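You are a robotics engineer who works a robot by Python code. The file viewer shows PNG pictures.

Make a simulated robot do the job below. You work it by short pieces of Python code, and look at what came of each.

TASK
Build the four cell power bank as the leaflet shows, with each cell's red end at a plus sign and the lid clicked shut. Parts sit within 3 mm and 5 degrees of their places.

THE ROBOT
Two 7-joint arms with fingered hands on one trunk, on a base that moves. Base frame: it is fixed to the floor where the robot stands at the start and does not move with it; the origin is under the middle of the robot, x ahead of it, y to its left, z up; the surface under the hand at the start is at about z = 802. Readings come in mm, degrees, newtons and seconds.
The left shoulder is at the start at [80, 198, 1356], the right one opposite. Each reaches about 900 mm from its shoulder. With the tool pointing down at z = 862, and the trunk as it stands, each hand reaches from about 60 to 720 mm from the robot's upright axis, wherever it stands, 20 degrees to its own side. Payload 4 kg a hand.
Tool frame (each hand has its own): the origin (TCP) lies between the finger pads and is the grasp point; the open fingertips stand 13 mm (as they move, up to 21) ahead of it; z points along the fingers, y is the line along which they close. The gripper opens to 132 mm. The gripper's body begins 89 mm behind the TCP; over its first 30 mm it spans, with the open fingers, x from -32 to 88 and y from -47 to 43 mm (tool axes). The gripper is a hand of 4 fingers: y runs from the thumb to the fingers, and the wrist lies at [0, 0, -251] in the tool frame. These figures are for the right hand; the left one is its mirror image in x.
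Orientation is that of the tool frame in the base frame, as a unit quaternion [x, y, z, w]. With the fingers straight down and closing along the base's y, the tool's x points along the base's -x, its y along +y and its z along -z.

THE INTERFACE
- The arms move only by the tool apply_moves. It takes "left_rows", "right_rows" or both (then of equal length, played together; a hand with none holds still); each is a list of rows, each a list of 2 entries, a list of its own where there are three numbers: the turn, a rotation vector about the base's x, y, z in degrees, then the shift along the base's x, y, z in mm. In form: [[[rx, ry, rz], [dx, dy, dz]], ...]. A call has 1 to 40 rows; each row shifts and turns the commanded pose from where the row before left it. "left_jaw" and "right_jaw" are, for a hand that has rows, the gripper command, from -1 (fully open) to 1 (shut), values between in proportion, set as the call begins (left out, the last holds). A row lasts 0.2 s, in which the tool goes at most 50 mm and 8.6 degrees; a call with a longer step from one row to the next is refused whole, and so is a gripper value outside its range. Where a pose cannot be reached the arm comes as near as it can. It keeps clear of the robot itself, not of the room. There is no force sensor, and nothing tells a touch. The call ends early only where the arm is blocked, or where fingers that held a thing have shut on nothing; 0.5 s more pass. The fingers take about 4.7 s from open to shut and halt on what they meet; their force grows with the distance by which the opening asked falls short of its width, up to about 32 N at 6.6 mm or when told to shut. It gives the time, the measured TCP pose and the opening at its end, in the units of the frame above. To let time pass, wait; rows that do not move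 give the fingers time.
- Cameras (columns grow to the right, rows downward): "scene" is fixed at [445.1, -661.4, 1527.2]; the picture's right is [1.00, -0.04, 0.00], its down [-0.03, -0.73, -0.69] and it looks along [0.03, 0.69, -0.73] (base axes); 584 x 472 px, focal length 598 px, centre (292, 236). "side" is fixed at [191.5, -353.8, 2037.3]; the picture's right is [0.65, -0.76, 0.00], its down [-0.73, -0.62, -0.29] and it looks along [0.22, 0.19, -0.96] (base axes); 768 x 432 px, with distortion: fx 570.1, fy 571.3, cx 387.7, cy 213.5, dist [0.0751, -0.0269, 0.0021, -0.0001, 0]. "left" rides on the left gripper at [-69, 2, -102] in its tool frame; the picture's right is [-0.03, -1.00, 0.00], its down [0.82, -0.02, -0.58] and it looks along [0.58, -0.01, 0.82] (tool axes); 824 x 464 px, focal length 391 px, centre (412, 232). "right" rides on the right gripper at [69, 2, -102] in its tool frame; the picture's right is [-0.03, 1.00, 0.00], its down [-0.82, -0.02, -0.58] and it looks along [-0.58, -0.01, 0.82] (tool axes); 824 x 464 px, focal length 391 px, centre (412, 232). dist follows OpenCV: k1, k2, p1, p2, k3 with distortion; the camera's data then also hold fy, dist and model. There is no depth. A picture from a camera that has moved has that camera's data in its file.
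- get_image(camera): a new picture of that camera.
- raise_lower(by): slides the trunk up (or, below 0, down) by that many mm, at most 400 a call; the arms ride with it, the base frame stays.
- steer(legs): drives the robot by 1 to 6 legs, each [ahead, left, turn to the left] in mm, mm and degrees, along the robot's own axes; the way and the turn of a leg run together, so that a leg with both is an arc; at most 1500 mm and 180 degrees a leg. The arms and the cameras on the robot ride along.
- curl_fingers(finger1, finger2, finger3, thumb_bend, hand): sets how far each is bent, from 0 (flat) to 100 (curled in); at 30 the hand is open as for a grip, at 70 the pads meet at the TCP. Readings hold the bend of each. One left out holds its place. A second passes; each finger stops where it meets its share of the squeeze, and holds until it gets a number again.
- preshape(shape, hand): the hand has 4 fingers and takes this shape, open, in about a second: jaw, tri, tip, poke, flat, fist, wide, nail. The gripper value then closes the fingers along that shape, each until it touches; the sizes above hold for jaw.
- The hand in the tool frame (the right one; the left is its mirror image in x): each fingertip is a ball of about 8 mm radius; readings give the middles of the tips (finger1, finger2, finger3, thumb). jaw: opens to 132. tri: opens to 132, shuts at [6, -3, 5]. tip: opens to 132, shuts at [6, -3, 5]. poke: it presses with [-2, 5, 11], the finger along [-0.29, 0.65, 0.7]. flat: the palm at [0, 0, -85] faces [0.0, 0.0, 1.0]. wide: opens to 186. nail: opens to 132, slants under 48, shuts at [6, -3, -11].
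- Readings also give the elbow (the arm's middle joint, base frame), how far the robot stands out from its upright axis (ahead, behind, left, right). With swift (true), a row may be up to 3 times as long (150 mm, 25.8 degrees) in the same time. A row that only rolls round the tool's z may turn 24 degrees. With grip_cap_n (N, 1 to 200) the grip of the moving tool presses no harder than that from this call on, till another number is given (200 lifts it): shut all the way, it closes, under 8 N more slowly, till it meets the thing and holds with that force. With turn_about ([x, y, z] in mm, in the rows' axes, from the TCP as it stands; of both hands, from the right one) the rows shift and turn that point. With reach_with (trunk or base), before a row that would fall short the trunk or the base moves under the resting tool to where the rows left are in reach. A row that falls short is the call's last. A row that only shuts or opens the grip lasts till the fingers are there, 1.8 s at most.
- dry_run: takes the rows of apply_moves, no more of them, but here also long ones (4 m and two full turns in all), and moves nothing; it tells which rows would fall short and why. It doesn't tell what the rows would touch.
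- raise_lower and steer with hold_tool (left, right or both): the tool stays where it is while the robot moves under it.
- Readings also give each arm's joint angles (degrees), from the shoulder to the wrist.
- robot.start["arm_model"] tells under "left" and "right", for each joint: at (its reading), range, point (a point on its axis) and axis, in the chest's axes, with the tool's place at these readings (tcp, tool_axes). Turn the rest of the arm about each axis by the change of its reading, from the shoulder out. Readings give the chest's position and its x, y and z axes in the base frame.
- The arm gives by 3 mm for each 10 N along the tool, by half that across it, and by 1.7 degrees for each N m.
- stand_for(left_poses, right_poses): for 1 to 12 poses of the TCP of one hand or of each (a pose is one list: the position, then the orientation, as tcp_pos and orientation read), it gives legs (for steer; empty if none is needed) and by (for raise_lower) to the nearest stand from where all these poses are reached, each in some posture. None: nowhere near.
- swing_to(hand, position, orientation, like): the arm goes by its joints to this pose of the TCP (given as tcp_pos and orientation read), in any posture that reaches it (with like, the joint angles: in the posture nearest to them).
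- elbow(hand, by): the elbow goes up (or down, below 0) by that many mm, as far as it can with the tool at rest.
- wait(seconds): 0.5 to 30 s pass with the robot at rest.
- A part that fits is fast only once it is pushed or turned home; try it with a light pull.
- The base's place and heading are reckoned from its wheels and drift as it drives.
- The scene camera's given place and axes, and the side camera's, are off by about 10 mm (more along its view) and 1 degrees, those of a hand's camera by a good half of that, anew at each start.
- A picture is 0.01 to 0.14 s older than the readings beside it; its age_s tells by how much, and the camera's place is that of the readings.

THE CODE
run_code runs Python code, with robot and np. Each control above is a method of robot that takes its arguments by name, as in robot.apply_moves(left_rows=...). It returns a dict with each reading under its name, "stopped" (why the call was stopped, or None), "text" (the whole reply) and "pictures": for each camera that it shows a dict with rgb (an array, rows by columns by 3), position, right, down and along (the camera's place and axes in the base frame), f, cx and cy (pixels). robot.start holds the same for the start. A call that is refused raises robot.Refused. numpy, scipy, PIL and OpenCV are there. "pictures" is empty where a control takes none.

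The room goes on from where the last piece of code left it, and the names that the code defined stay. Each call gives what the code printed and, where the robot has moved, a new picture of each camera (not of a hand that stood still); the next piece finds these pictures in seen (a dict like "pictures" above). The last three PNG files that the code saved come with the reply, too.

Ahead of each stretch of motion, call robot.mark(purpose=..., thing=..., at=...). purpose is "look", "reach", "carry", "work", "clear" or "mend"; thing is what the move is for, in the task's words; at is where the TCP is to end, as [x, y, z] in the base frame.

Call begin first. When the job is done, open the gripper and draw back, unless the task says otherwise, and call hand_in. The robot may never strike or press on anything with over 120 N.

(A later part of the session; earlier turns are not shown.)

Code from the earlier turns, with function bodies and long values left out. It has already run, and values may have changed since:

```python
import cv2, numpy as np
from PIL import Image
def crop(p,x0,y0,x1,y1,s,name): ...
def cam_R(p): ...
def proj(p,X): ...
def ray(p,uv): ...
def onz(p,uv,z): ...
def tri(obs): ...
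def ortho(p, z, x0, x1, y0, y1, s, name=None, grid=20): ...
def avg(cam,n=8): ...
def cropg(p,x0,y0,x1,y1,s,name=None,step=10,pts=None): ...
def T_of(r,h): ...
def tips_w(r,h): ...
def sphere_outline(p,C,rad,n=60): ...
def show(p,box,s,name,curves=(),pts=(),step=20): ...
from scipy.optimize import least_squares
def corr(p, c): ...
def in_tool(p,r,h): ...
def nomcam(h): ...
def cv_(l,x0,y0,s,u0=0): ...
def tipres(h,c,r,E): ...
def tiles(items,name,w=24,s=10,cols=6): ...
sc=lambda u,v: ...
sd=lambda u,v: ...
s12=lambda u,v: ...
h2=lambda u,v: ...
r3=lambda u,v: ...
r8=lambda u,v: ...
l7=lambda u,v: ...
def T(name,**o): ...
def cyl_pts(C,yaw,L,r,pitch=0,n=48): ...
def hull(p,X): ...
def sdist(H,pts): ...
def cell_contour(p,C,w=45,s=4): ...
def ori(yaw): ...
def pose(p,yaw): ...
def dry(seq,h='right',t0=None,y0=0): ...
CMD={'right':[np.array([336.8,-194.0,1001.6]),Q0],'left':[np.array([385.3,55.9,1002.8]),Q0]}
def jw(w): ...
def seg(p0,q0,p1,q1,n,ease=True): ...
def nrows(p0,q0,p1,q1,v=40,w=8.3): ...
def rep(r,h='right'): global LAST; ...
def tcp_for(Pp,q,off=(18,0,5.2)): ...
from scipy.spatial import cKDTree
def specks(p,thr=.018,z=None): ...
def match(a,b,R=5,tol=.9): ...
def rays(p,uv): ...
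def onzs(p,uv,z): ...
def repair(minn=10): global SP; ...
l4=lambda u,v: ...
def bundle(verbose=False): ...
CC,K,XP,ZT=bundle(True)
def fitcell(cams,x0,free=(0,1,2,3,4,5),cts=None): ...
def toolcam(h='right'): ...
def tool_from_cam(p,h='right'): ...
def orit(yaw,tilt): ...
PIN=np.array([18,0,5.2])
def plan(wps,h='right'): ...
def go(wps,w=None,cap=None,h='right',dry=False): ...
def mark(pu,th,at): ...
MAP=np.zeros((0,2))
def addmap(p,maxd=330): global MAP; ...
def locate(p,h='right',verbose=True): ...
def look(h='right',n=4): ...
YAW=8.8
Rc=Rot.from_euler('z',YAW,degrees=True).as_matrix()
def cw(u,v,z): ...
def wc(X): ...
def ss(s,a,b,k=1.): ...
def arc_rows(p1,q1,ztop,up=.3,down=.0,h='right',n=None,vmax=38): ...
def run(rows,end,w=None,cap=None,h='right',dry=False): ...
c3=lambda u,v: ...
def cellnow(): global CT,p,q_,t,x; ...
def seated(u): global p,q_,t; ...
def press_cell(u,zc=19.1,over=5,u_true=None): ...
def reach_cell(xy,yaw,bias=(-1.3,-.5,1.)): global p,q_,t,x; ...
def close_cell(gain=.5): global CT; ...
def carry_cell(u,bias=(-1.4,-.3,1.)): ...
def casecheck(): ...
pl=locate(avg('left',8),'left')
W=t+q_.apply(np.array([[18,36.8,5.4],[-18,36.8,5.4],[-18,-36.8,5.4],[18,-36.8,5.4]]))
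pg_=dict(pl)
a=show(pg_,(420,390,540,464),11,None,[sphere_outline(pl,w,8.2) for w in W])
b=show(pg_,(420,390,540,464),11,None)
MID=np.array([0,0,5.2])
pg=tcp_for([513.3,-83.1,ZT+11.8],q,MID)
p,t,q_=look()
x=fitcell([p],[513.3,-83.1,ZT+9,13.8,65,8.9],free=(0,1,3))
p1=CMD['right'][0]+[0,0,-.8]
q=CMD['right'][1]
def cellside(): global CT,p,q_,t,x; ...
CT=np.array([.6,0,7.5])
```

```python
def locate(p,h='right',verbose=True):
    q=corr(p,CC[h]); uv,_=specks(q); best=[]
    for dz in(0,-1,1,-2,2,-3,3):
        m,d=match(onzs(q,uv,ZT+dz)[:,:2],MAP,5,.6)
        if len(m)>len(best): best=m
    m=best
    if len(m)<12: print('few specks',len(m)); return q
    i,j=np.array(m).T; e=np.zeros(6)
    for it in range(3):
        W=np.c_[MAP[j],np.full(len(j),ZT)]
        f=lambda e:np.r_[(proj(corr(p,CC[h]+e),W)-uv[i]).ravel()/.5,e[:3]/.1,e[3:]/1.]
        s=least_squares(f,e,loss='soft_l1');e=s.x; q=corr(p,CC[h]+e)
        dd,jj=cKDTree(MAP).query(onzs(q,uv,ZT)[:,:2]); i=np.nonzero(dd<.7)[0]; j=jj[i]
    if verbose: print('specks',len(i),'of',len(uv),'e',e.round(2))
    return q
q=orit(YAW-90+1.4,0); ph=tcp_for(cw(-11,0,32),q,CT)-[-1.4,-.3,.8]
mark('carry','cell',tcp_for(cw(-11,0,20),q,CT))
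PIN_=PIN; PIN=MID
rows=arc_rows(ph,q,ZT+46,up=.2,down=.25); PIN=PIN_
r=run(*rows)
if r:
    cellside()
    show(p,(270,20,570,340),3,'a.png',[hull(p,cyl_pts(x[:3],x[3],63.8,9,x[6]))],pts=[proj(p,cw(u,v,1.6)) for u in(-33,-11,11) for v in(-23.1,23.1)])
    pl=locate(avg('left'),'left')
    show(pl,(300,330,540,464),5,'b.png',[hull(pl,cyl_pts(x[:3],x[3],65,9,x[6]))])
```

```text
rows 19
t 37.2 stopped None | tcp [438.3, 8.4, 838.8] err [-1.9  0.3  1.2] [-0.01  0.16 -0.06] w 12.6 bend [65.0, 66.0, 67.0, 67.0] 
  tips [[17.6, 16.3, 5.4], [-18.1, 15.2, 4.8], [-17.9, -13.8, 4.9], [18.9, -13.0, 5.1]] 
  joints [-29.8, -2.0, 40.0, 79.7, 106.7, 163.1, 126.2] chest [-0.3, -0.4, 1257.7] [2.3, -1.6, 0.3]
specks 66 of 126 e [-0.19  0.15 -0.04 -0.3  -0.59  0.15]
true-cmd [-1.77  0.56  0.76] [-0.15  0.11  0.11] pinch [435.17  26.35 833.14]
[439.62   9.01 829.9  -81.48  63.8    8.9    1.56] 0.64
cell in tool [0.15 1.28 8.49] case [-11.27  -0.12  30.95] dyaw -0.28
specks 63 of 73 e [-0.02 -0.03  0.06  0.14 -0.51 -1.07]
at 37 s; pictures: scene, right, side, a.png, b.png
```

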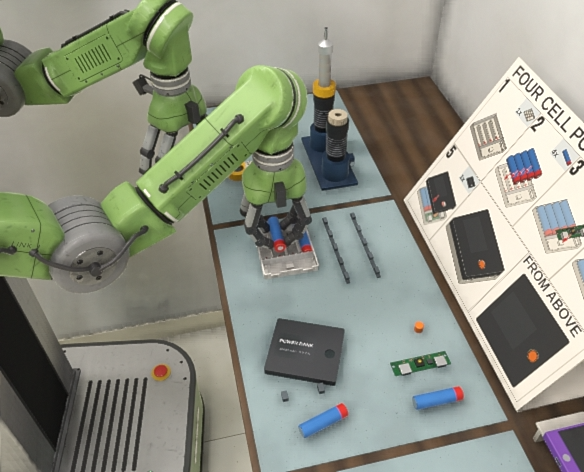

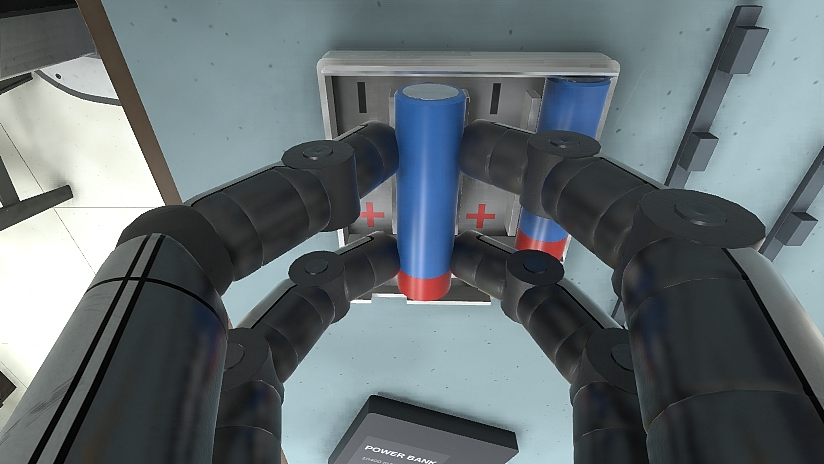

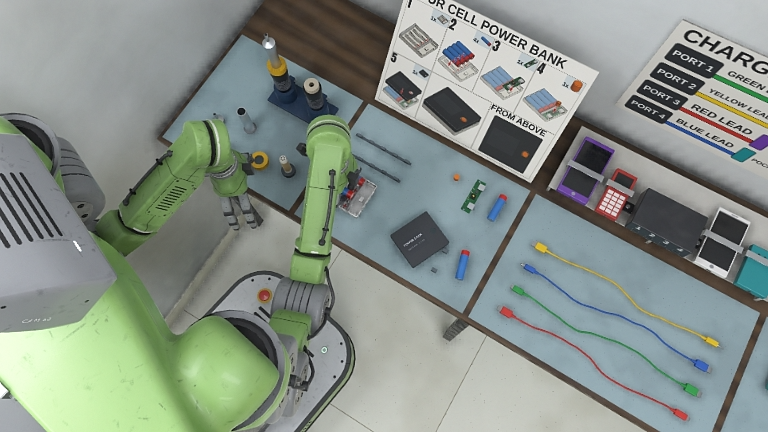

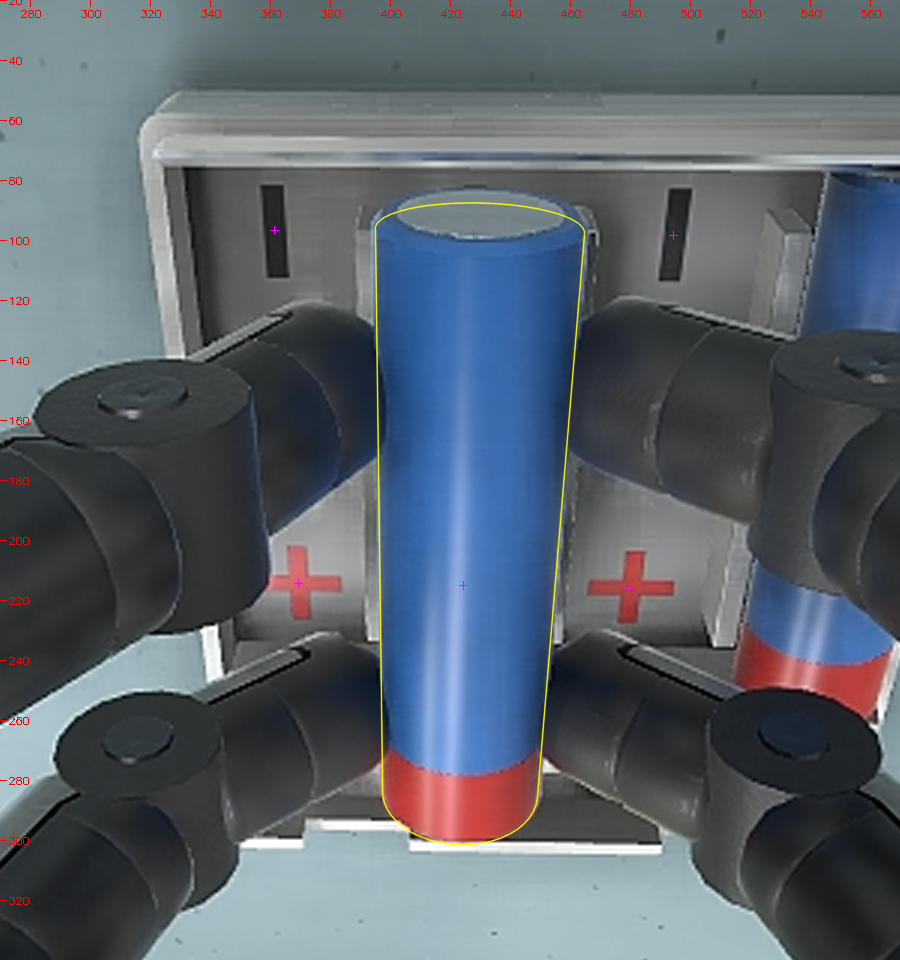

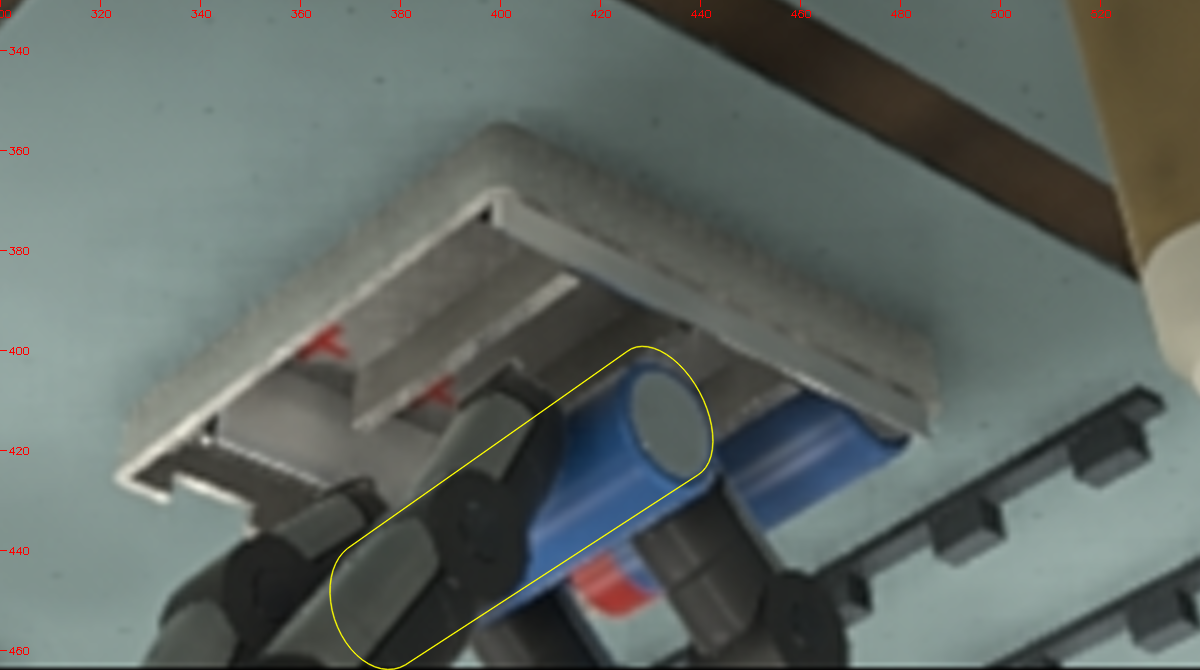

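```python
addmap(p,220); K['r6']=p
r=go([(CMD['right'][0]+Rc@[.2,-.4,-12.4],CMD['right'][1],4)])
cellside()
if abs(wc(x[:3])[0]+11)<2 and abs(wc(x[:3])[1])<2 and wc(x[:3])[2]<23:
    mark('clear','cell',CMD['right'][0])
    r=go([(*CMD['right'],1)],w=28)
    seated(-11)
```

```text
t 38.2 stopped None | tcp [439.1, 6.8, 827.9] err [-1.3 -0.9  2.7] [-0.01  0.16 -0.06] w 12.6 bend [65.0, 66.0, 67.0, 67.0] 
  tips [[17.6, 16.3, 5.4], [-18.1, 15.2, 4.8], [-17.9, -13.8, 4.9], [18.9, -13.0, 5.1]] 
  joints [-29.6, -1.7, 37.6, 79.7, 113.3, 155.8, 132.6] chest [0.8, 0.9, 1262.8] [2.3, -1.6, 0.3]
specks 83 of 118 e [-0.23  0.14 -0.02 -0.38 -1.78 -1.9 ]
true-cmd [-1.36 -0.02  1.18] [-0.2   0.17  0.18] pinch [435.81  25.4  821.16]
[440.6    6.39 816.75 -81.36  63.8    8.9    0.94] 0.66
cell in tool [-1.55  1.31  9.66] case [-10.7   -2.85  17.81] dyaw -0.16
at 38 s; pictures: scene, right, side
```

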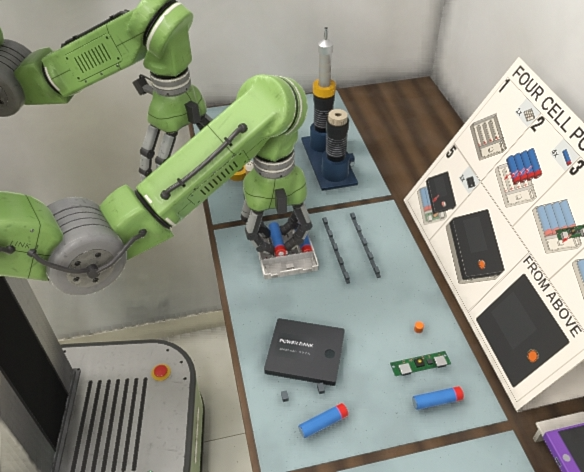

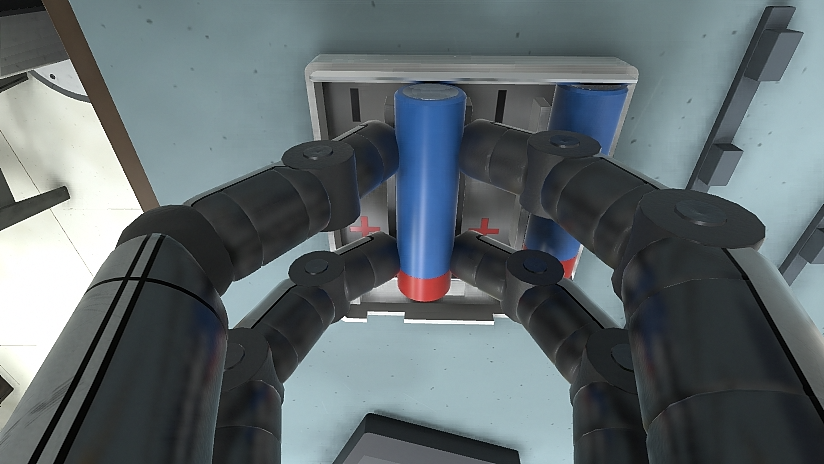

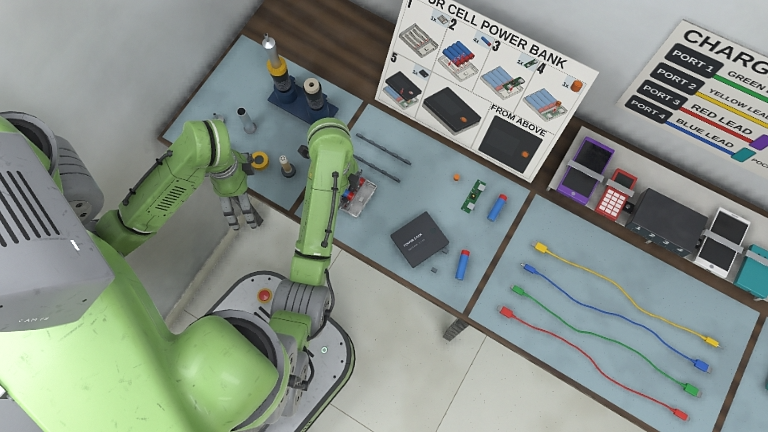

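```python
print(wc(t+q_.apply([.9,1.3,7.5])))
mark('clear','cell',CMD['right'][0])
r=go([(*CMD['right'],1)],w=24)
pl=locate(avg('left'),'left')
show(pl,(300,330,540,464),5,'b.png',[hull(pl,cyl_pts(cw(-11,0,19.1),YAW-90,65,9))]);
```

```text
[-10.76955508  -0.3999383   19.9605387 ]
t 39.4 stopped None | tcp [439.1, 6.9, 828.3] err [-1.3 -0.8  3.1] [-0.01  0.16 -0.06] w 24.0 bend [63.0, 63.0, 63.0, 63.0] 
  tips [[18.1, 19.5, 5.4], [-18.2, 20.0, 5.1], [-17.8, -19.2, 4.1], [17.9, -20.7, 4.1]] 
  joints [-29.6, -1.8, 37.6, 79.8, 113.3, 155.9, 132.6] chest [0.9, 0.9, 1262.8] [2.3, -1.6, 0.3]
specks 60 of 69 e [ 0.   -0.02  0.05 -0.06 -0.44 -1.09]
at 39 s; pictures: scene, right, side, b.png
```

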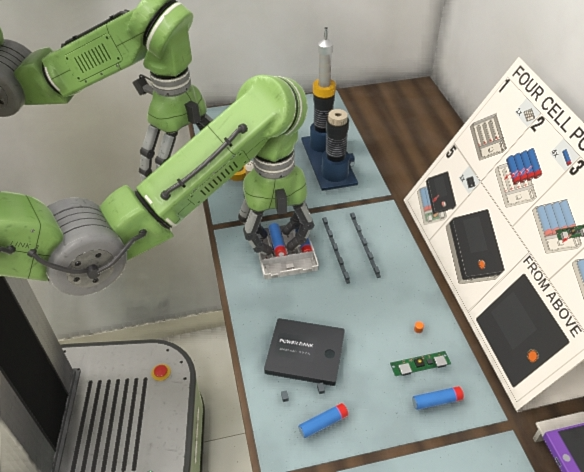

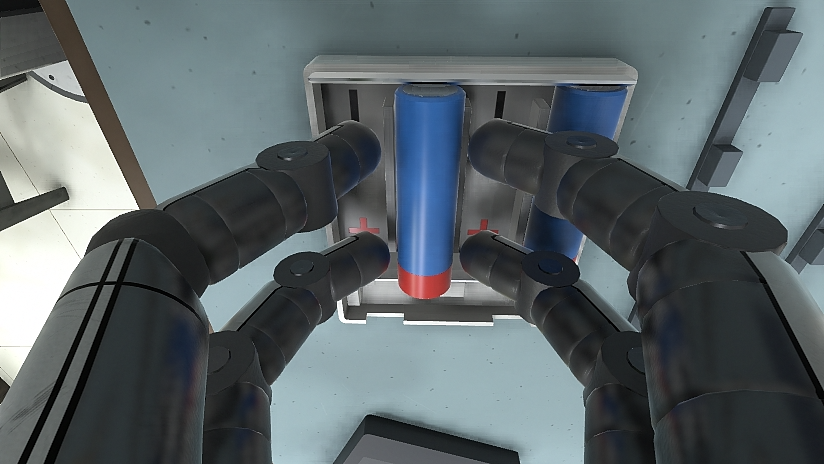

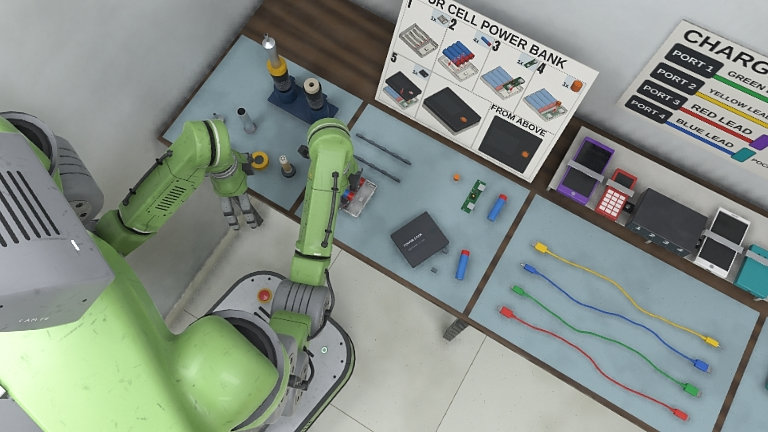

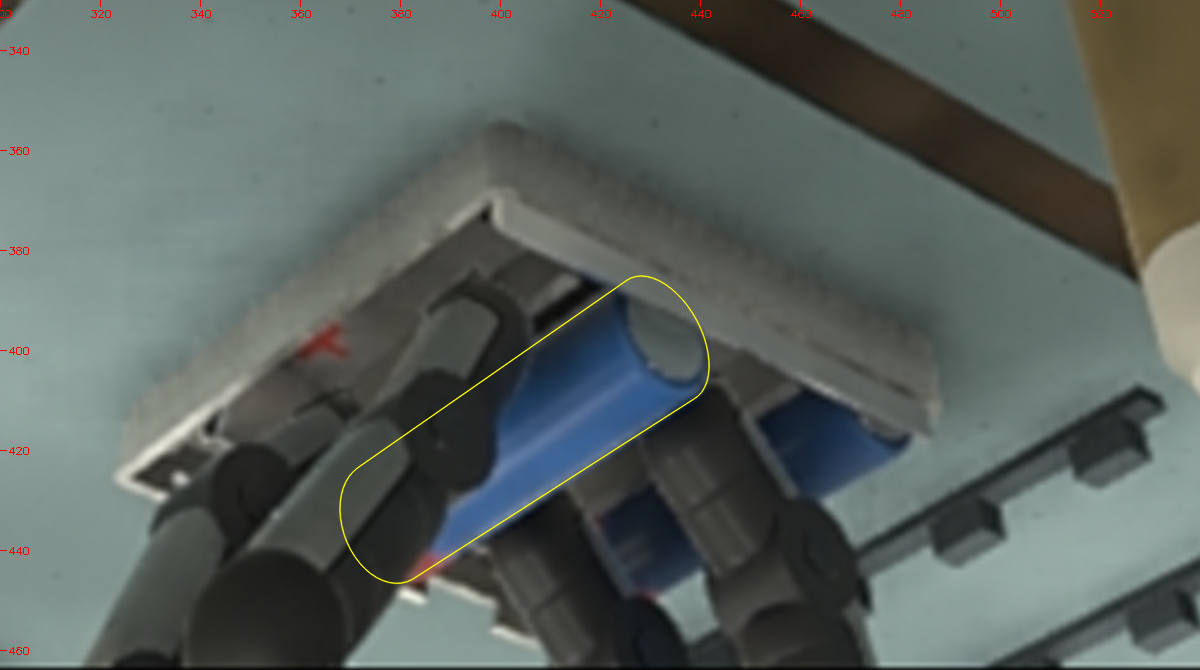

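```python
BC=np.array([-1.5,-.3,.7])
q=orit(YAW,10); pu=tcp_for(cw(-11,0,43),q)-BC; pdn=tcp_for(cw(-11,0,23.5),q)-BC
rows,end=arc_rows(pu,q,ZT+48,up=.2,down=0)
rows+=seg(pu,q,pdn,q,5)
mark('work','cell',pdn)
r=run(rows,[pdn,q],w=38)
def chk(us):
    global p,t,q_
    p,t,q_=look(); print('pinch in case',wc(t+q_.apply(PIN)).round(2)); casecheck()
    pl=locate(avg('left'),'left')
    show(pl,(300,330,540,464),4,'a.png',[hull(pl,cyl_pts(cw(u,0,10.6),YAW-90,65,9)) for u in us])
chk([-11])
```

```text
rows 20
t 43.9 stopped None | tcp [455.7, 11.4, 838.0] err [-2.3 -0.6  8. ] [0.24 0.23 0.09] w 39.6 bend [59.0, 59.0, 59.0, 58.0] 
  tips [[17.4, 27.9, 5.4], [-18.3, 26.4, 5.1], [-18.3, -26.4, 4.8], [18.8, -26.6, 4.5]] 
  joints [-31.0, -11.4, 49.6, 77.0, 126.4, 134.5, 60.9] chest [-1.3, 0.0, 1262.5] [2.3, -1.6, 0.3]
specks 50 of 87 e [-0.11  0.06 -0.02  1.28 -1.55  0.82]
true-cmd [-2.56 -0.5   7.5 ] [0.25 0.07 0.15] pinch [438.8    8.96 829.26]
pinch in case [-12.08  -0.04  30.31]
sign -33 -23.1 602 [-32.87 -22.73   1.6 ]
sign -33 23.1 310 [-32.85  23.46   1.6 ]
specks 54 of 62 e [ 0.02 -0.07  0.09 -0.32 -0.7  -0.44]
at 44 s; pictures: scene, right, side, a.png
```

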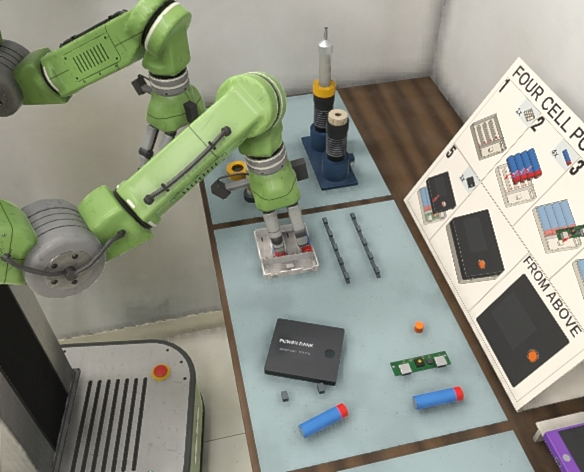

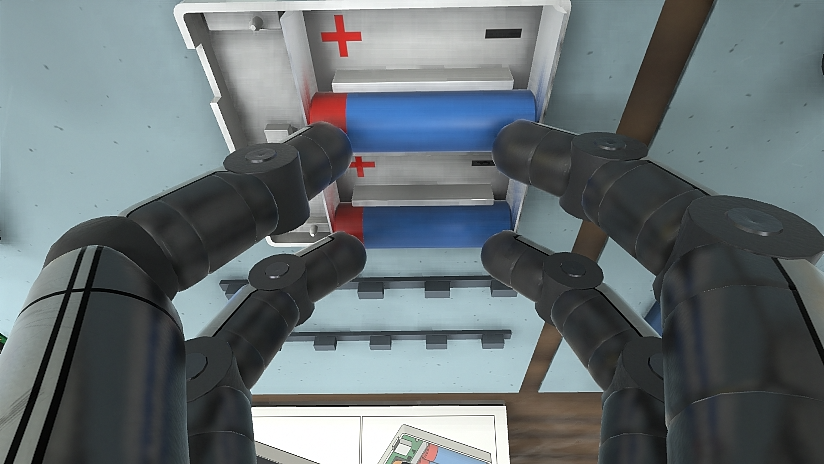

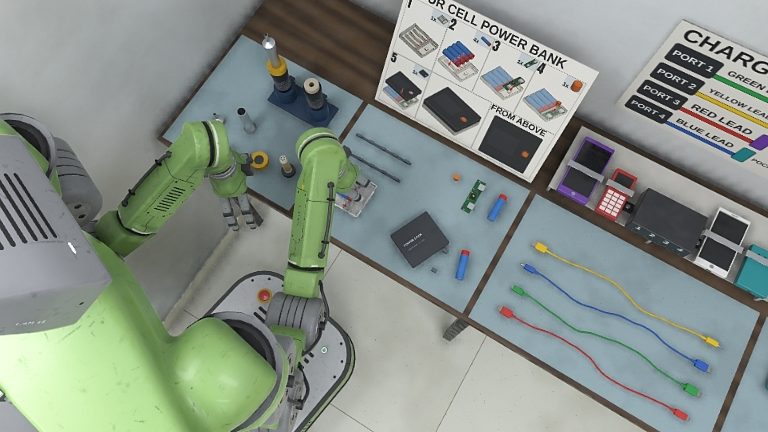

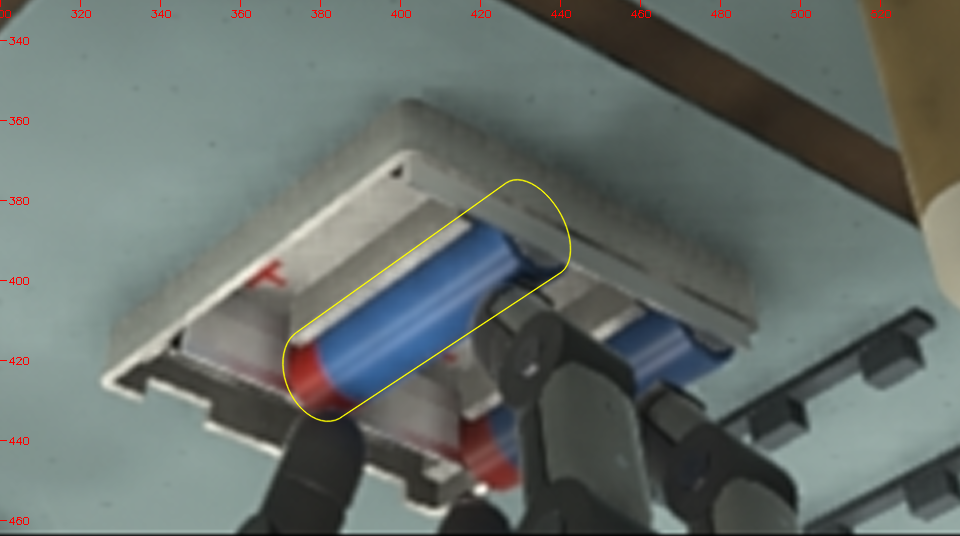

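```python
addmap(p,220); K['r7']=p
def reach_cell(xy,yaw,bias=(-1.5,-2.2,1.2)):
    global p,t,q_,x
    q=orit(yaw+90,10); pg=tcp_for([*xy,ZT+9+3.2],q)
    mark('reach','cell',pg)
    r=run(*arc_rows(pg-bias,q,ZT+50,up=.2,down=.3),w=80)
    if r is None: return
    p,t,q_=look()
    x=fitcell([p],[*xy,ZT+9,yaw,65,8.9],free=(0,1,2,3,5))
    print('cell-pinch',(x[:3]-t-q_.apply(PIN)).round(2),'in tool',q_.inv().apply(x[:3]-t).round(2))
reach_cell([641,-286.1],9.3)
```

```text
rows 19
t 48.6 stopped None | tcp [637.9, -266.7, 819.6] err [-1.9  0.6  1.4] [-0.09  0.32  0.01] w 80.1 bend [46.0, 46.0, 46.0, 45.0] 
  tips [[18.2, 47.7, 4.5], [-17.9, 48.4, 4.2], [-18.3, -47.3, 4.9], [18.2, -48.7, 4.6]] 
  joints [11.3, 36.8, 30.2, 24.6, 150.0, 117.0, -59.2] chest [1.8, -0.6, 1262.1] [2.3, -1.6, 0.3]
specks 45 of 147 e [ 0.03  0.08 -0.05 -0.7  -1.82 -1.18]
true-cmd [-0.41 -3.5   0.75] [-0.04  0.19 -0.03] pinch [ 642.05 -287.41  810.7 ]
[ 641.23 -286.17  808.3     9.53   65.      8.91] 0.14
cell-pinch [-0.82  1.24 -2.4 ] in tool [17.08  0.6   7.8 ]
at 49 s; pictures: scene, right, side
```

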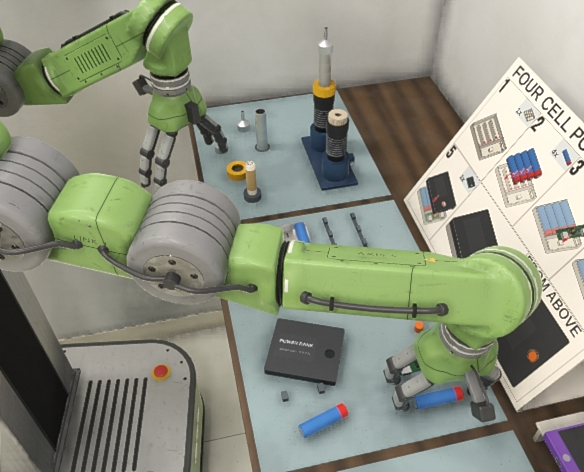

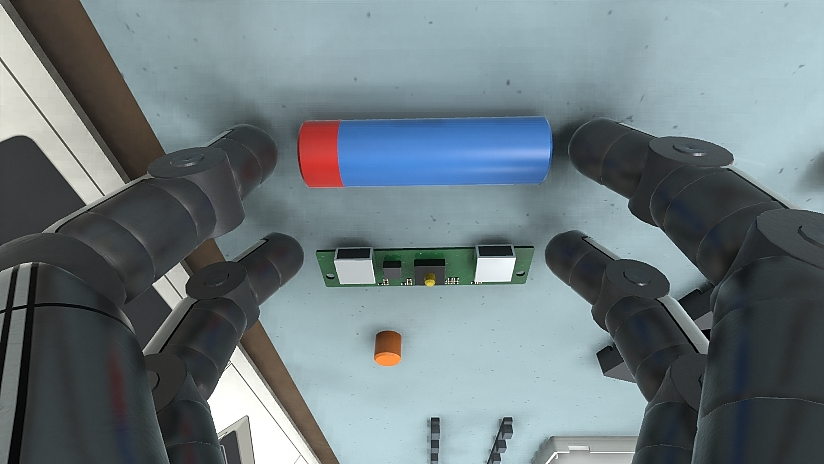

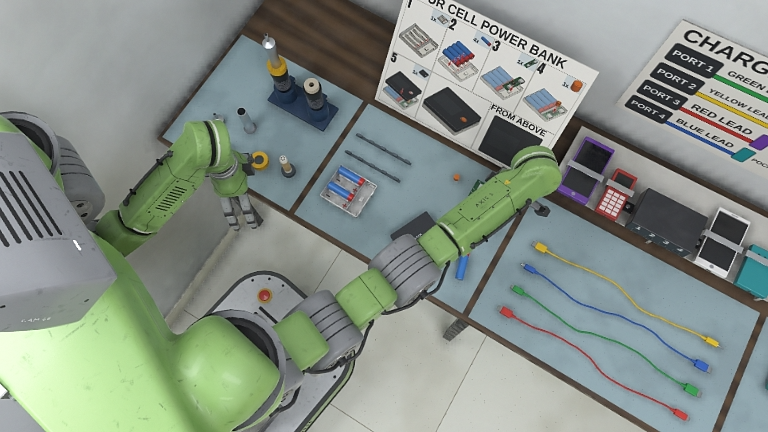

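```python
addmap(p,260); K['r8']=p
def pinch_lift(u):
    global CT
    p1=CMD['right'][0].copy(); q=CMD['right'][1]
    go([(p1,q,5)],w=58,cap=11)
    CT=np.array([17.5,0,8]); cellnow()
    mark('carry','cell',tcp_for(cw(u,0,21),orit(YAW,10),CT))
    go([(p1+[0,0,16],q,2)]); cellnow()
pinch_lift(11)
```

```text
t 50.9 stopped None | tcp [638.1, -267.0, 820.5] err [-1.7  0.3  2.3] [-0.09  0.32  0.01] w 57.5 bend [51.0, 55.0, 54.0, 52.0] 
  tips [[18.0, 40.0, 4.7], [-17.2, 32.8, 5.2], [-17.7, -35.3, 4.9], [18.9, -37.8, 6.0]] 
  joints [11.2, 36.9, 30.2, 24.5, 150.0, 117.0, -59.1] chest [1.6, -0.3, 1262.1] [2.3, -1.6, 0.3]
specks 102 of 135 e [ 0.04  0.05 -0.02  0.44 -2.32 -1.26]
true-cmd [-0.15 -2.64  1.08] [-0.1   0.21 -0.09] pinch [ 642.29 -286.56  811.04]
[ 641.34 -286.35  808.61    9.13   65.      8.89    0.6 ] 0.17
cell in tool [18.06  0.9   7.66] case [ 142.89 -322.85    9.67] dyaw 90.33
t 51.8 stopped None | tcp [637.8, -265.6, 836.1] err [-2.   1.7  1.9] [-0.08  0.16 -0.  ] w 58.0 bend [51.0, 55.0, 53.0, 53.0] 
  tips [[17.6, 39.4, 5.9], [-17.8, 34.4, 4.9], [-19.2, -35.6, 4.7], [18.9, -37.8, 6.0]] 
  joints [11.2, 35.7, 32.4, 26.9, 147.4, 121.8, -61.3] chest [3.3, -0.1, 1260.1] [2.3, -1.6, 0.3]
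specks 94 of 122 e [-0.   -0.09 -0.02  0.15 -2.57 -0.73]
true-cmd [-0.84 -2.36  0.42] [-0.01  0.04 -0.09] pinch [ 641.63 -286.26  826.37]
[ 640.56 -285.93  823.25    9.19   65.      8.92    0.76] 0.16
cell in tool [18.05  1.01  8.36] case [ 142.18 -322.32   24.3 ] dyaw 90.39
at 52 s; pictures: scene, right, side
```

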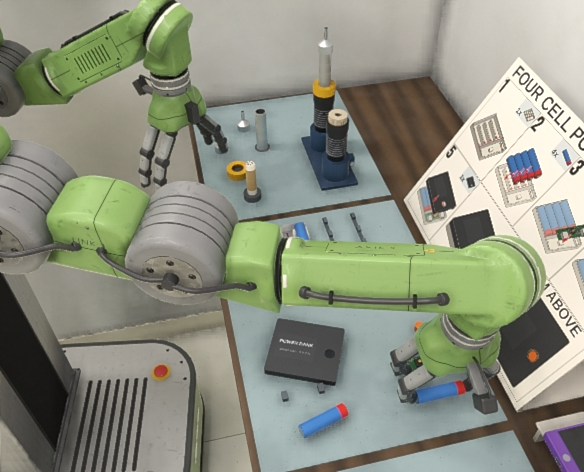

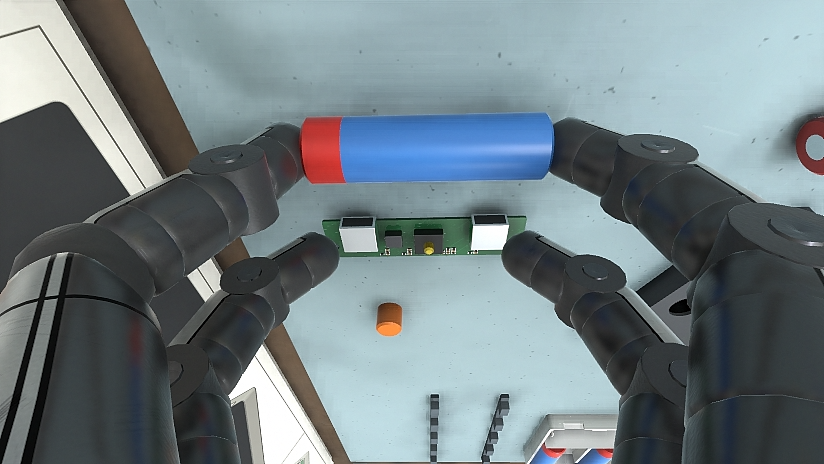

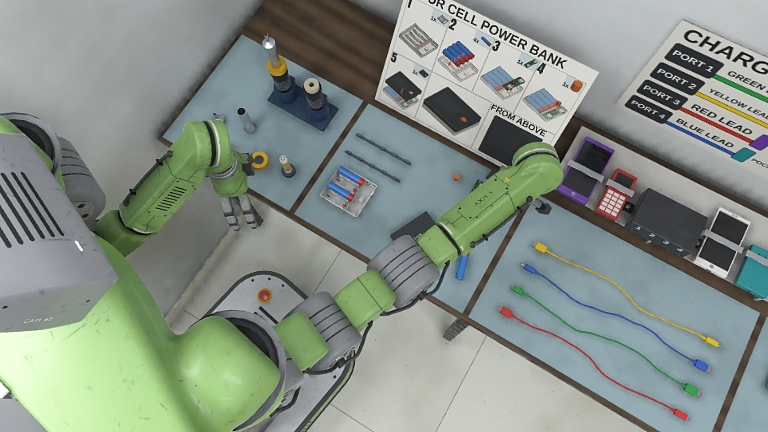

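```python
addmap(p,260); K['r9']=p
def held():
    global p,t,q_,X
    p,t,q_=look(); X=t+q_.apply(CT); yw=np.degrees(np.arctan2(*q_.apply([0,-1,0])[1::-1]))
    print('cell in case',wc(X).round(2),'dyaw',round(yw+DY-YAW+90,2)); casecheck()
    show(p,(240,0,620,260),3,'b.png',[hull(p,cyl_pts(X,yw+DY,65,9))])
def carry_cell(u):
    global DY
    DY=x[3]-np.degrees(np.arctan2(*q_.apply([0,-1,0])[1::-1])); print('dy',DY)
    q=orit(YAW-DY,10); ph=tcp_for(cw(u,0,32),q,CT)-BC
    mark('carry','cell',tcp_for(cw(u,0,21),q,CT))
    r=run(*arc_rows(ph,q,ZT+48,up=.15,down=.2,vmax=32))
    if r: held()
carry_cell(11)
```

```text
dy -0.02034089410919826
rows 17
t 56.4 stopped None | tcp [477.3, 13.6, 842.8] err [-2.1 -0.7  1.2] [0.01 0.1  0.16] w 57.9 bend [51.0, 55.0, 53.0, 53.0] 
  tips [[17.6, 39.4, 5.9], [-17.8, 34.4, 4.9], [-19.2, -35.6, 4.7], [18.9, -37.8, 6.0]] 
  joints [-29.9, -4.9, 44.2, 77.5, 124.4, 137.3, 57.6] chest [1.5, 1.3, 1258.3] [2.3, -1.6, 0.3]
specks 73 of 91 e [ 0.01  0.07 -0.07  1.51 -1.06  1.09]
true-cmd [-1.88  0.04 -0.09] [0.06 0.08 0.22] pinch [460.89  11.74 833.29]
cell in case [10.66  0.34 31.23] dyaw 0.22
sign -11 -23.1 841 [-11.22 -27.51   1.6 ]
at 56 s; pictures: scene, right, side, b.png
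```

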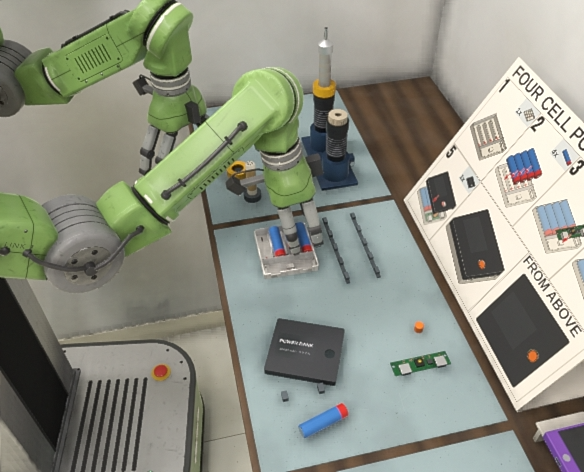

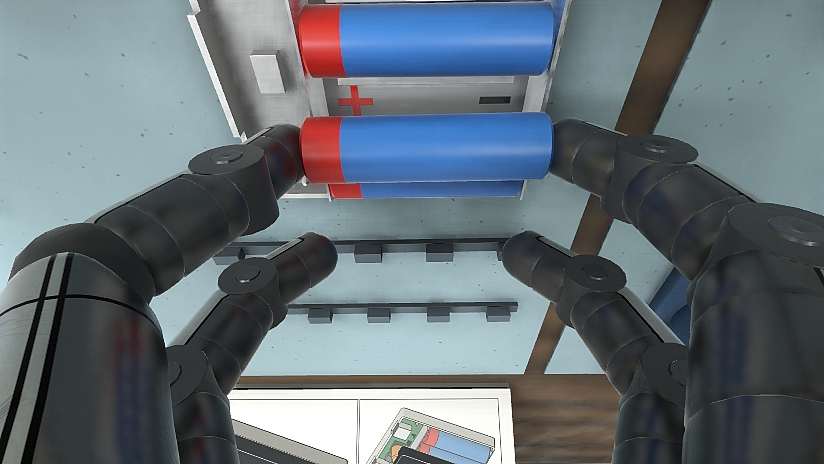

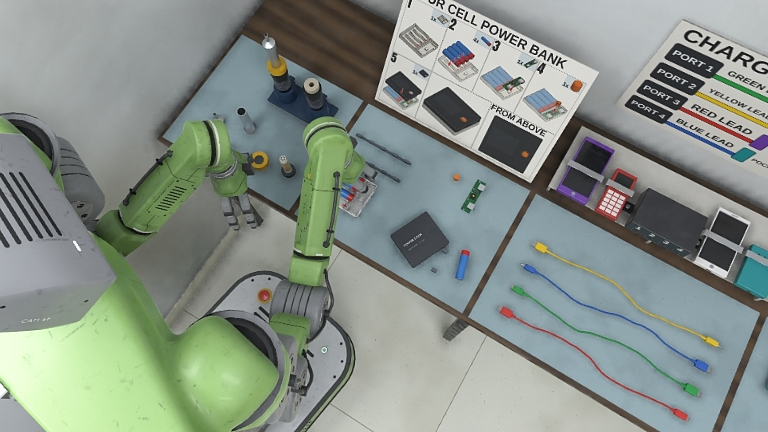

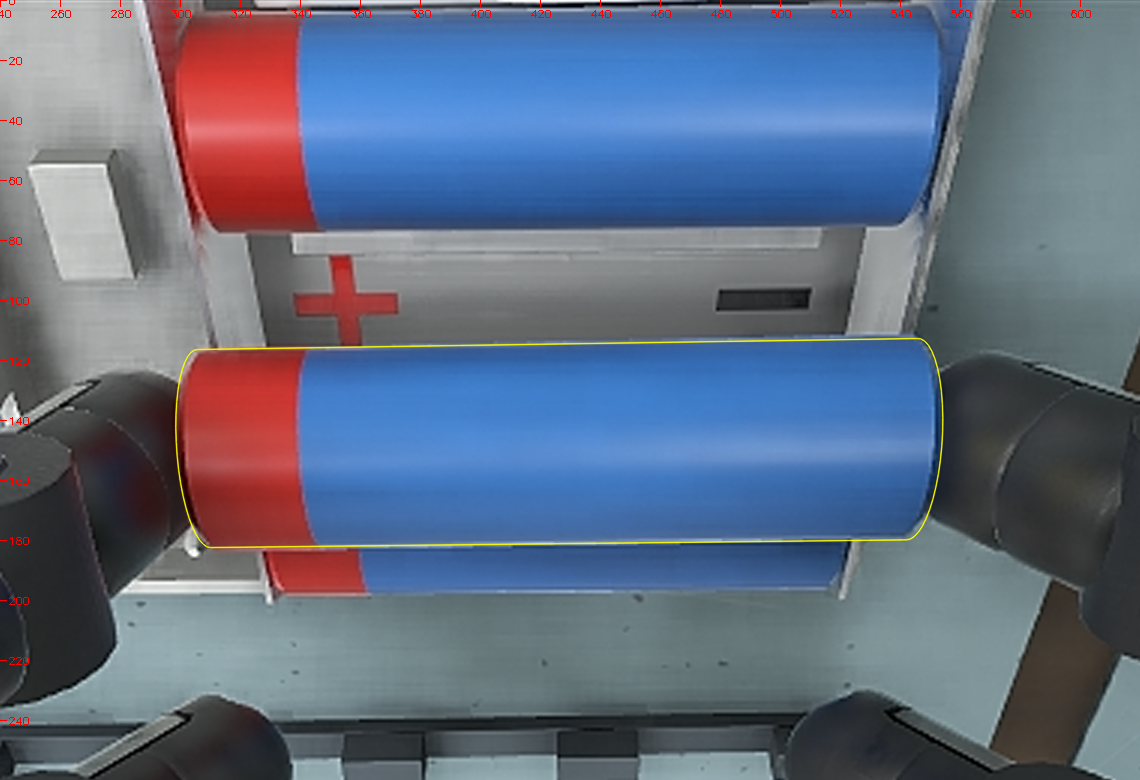

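```python
print([wc(onz(p,(240+u/3,v/3),ZT+1.6)).round(2) for u,v in((346,304),(763,299))])
K['r10']=p
def set_cell(u):
    d=cw(u,0,21.3)-X
    go([(CMD['right'][0]+d,CMD['right'][1],3)]); held()
    e=wc(X)-[u,0,21]
    if np.abs(e).max()<1.6:
        mark('clear','cell',CMD['right'][0]); go([(*CMD['right'],1)],w=73)
        pl=locate(avg('left'),'left')
        show(pl,(300,330,540,464),4,'a.png',[hull(pl,cyl_pts(cw(u,0,19.1),YAW-90,65,9))])
set_cell(11)
import os; os.remove('b.png')
```

```text
[array([ 11.31, -22.52,   1.6 ]), array([11.34, 23.62,  1.6 ])]
t 57.4 stopped None | tcp [477.6, 12.5, 831.8] err [-2.2 -1.6  0.1] [0.01 0.1  0.16] w 58.0 bend [50.0, 55.0, 53.0, 53.0] 
  tips [[17.6, 39.4, 5.9], [-17.8, 34.4, 4.9], [-19.2, -35.6, 4.7], [18.9, -37.8, 6.0]] 
  joints [-29.8, -4.6, 42.4, 77.9, 126.0, 135.0, 59.2] chest [1.2, 1.6, 1258.3] [2.3, -1.6, 0.3]
specks 73 of 93 e [-0.05  0.12 -0.04 -0.2   0.25 -0.54]
true-cmd [-2.15 -0.42  0.32] [0.06 0.06 0.23] pinch [461.01  11.   823.77]
cell in case [10.66 -0.41 21.71] dyaw 0.23
sign -11 -23.1 779 [-11.13 -27.29   1.6 ]
t 58.7 stopped None | tcp [477.6, 12.0, 831.5] err [-2.2 -2.1 -0.2] [0.01 0.1  0.16] w 72.6 bend [48.0, 48.0, 48.0, 48.0] 
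  tips [[18.3, 44.8, 5.6], [-17.8, 44.0, 5.5], [-18.0, -43.6, 4.9], [17.7, -45.1, 5.5]] 
  joints [-29.8, -4.6, 42.3, 77.9, 126.1, 135.0, 59.1] chest [1.4, 1.3, 1258.3] [2.3, -1.6, 0.3]
specks 61 of 69 e [ 0.01 -0.07  0.15  0.76 -1.    1.08]
at 59 s; pictures: scene, right, side, a.png
```

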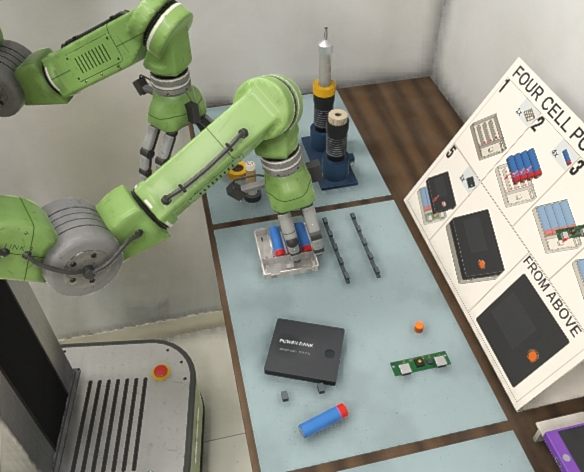

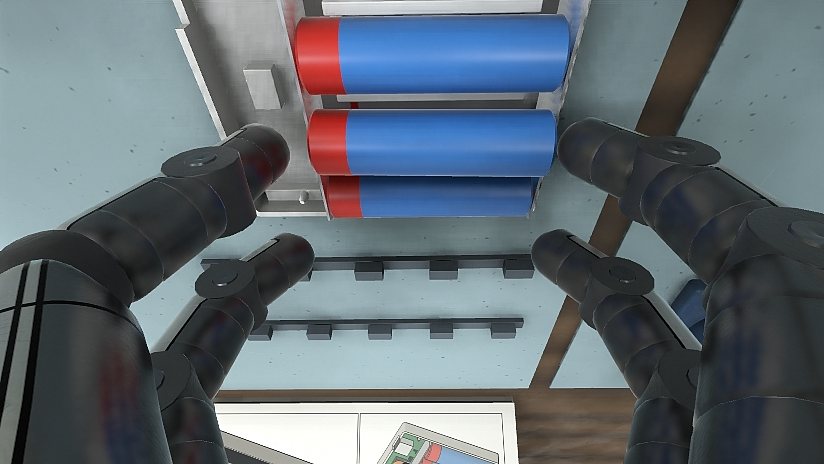

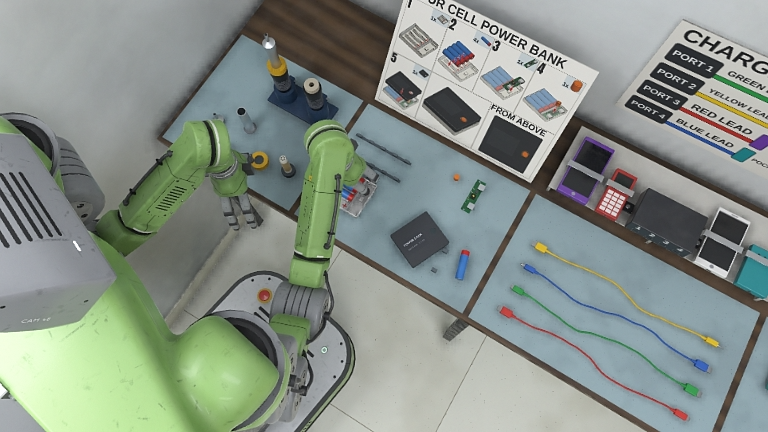

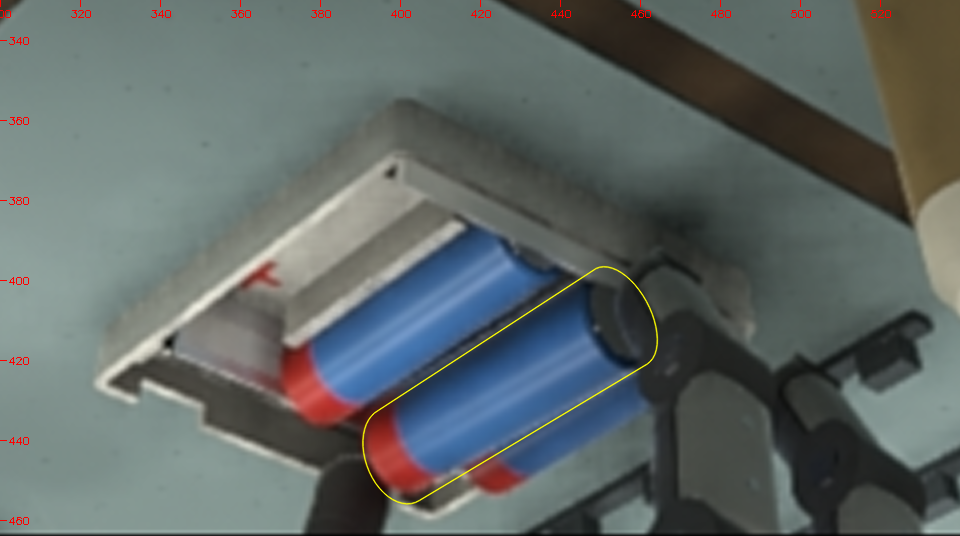

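```python
O=cw(.15,.3,0)
def press_cell(u,pre=True):
    q=CMD['right'][1]; B=np.array([-2.3,-.7,.5])
    pu=tcp_for(cw(u,0,42),q)-B; pdn=tcp_for(cw(u,0,23.5),q)-B
    mark('work','cell',pdn)
    if pre: go([(pu-[0,0,7],q,1)])
    go([(pu,q,2 if not pre else 1),(pu,q,3 if pre else 4),(pdn,q,6)],w=38)
    chk([u])
press_cell(11)
```

```text
t 59.4 stopped None | tcp [478.0, 15.0, 842.1] err [-2.6 -1.1  0.4] [0.01 0.1  0.16] w 72.7 bend [48.0, 48.0, 48.0, 48.0] 
  tips [[18.0, 43.9, 5.6], [-17.8, 44.0, 5.5], [-18.0, -43.6, 4.9], [17.7, -45.1, 5.5]] 
  joints [-30.1, -4.6, 44.0, 77.5, 124.4, 137.2, 57.8] chest [1.3, 1.4, 1258.3] [2.3, -1.6, 0.3]
t 61.9 stopped None | tcp [478.9, 14.9, 838.2] err [-1.7 -1.2  8. ] [0.13 0.11 0.17] w 38.2 bend [60.0, 59.0, 59.0, 58.0] 
  tips [[18.1, 25.0, 4.6], [-17.6, 27.0, 5.1], [-18.0, -25.8, 4.9], [17.9, -26.1, 5.1]] 
  joints [-29.9, -4.0, 42.8, 77.4, 125.4, 136.1, 58.4] chest [-0.6, 0.4, 1257.9] [2.3, -1.6, 0.3]
specks 77 of 93 e [ 0.04 -0.12 -0.09  0.35 -0.34 -0.09]
true-cmd [-2.62 -0.62  7.34] [0.1  0.09 0.25] pinch [461.39  12.86 829.31]
pinch in case [10.68  0.07 30.37]
sign -11 -23.1 782 [-11.18 -27.47   1.6 ]
specks 61 of 72 e [ 0.   -0.14  0.1  -0.34 -1.18  0.75]
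at 62 s; pictures: scene, right, side, a.png
```

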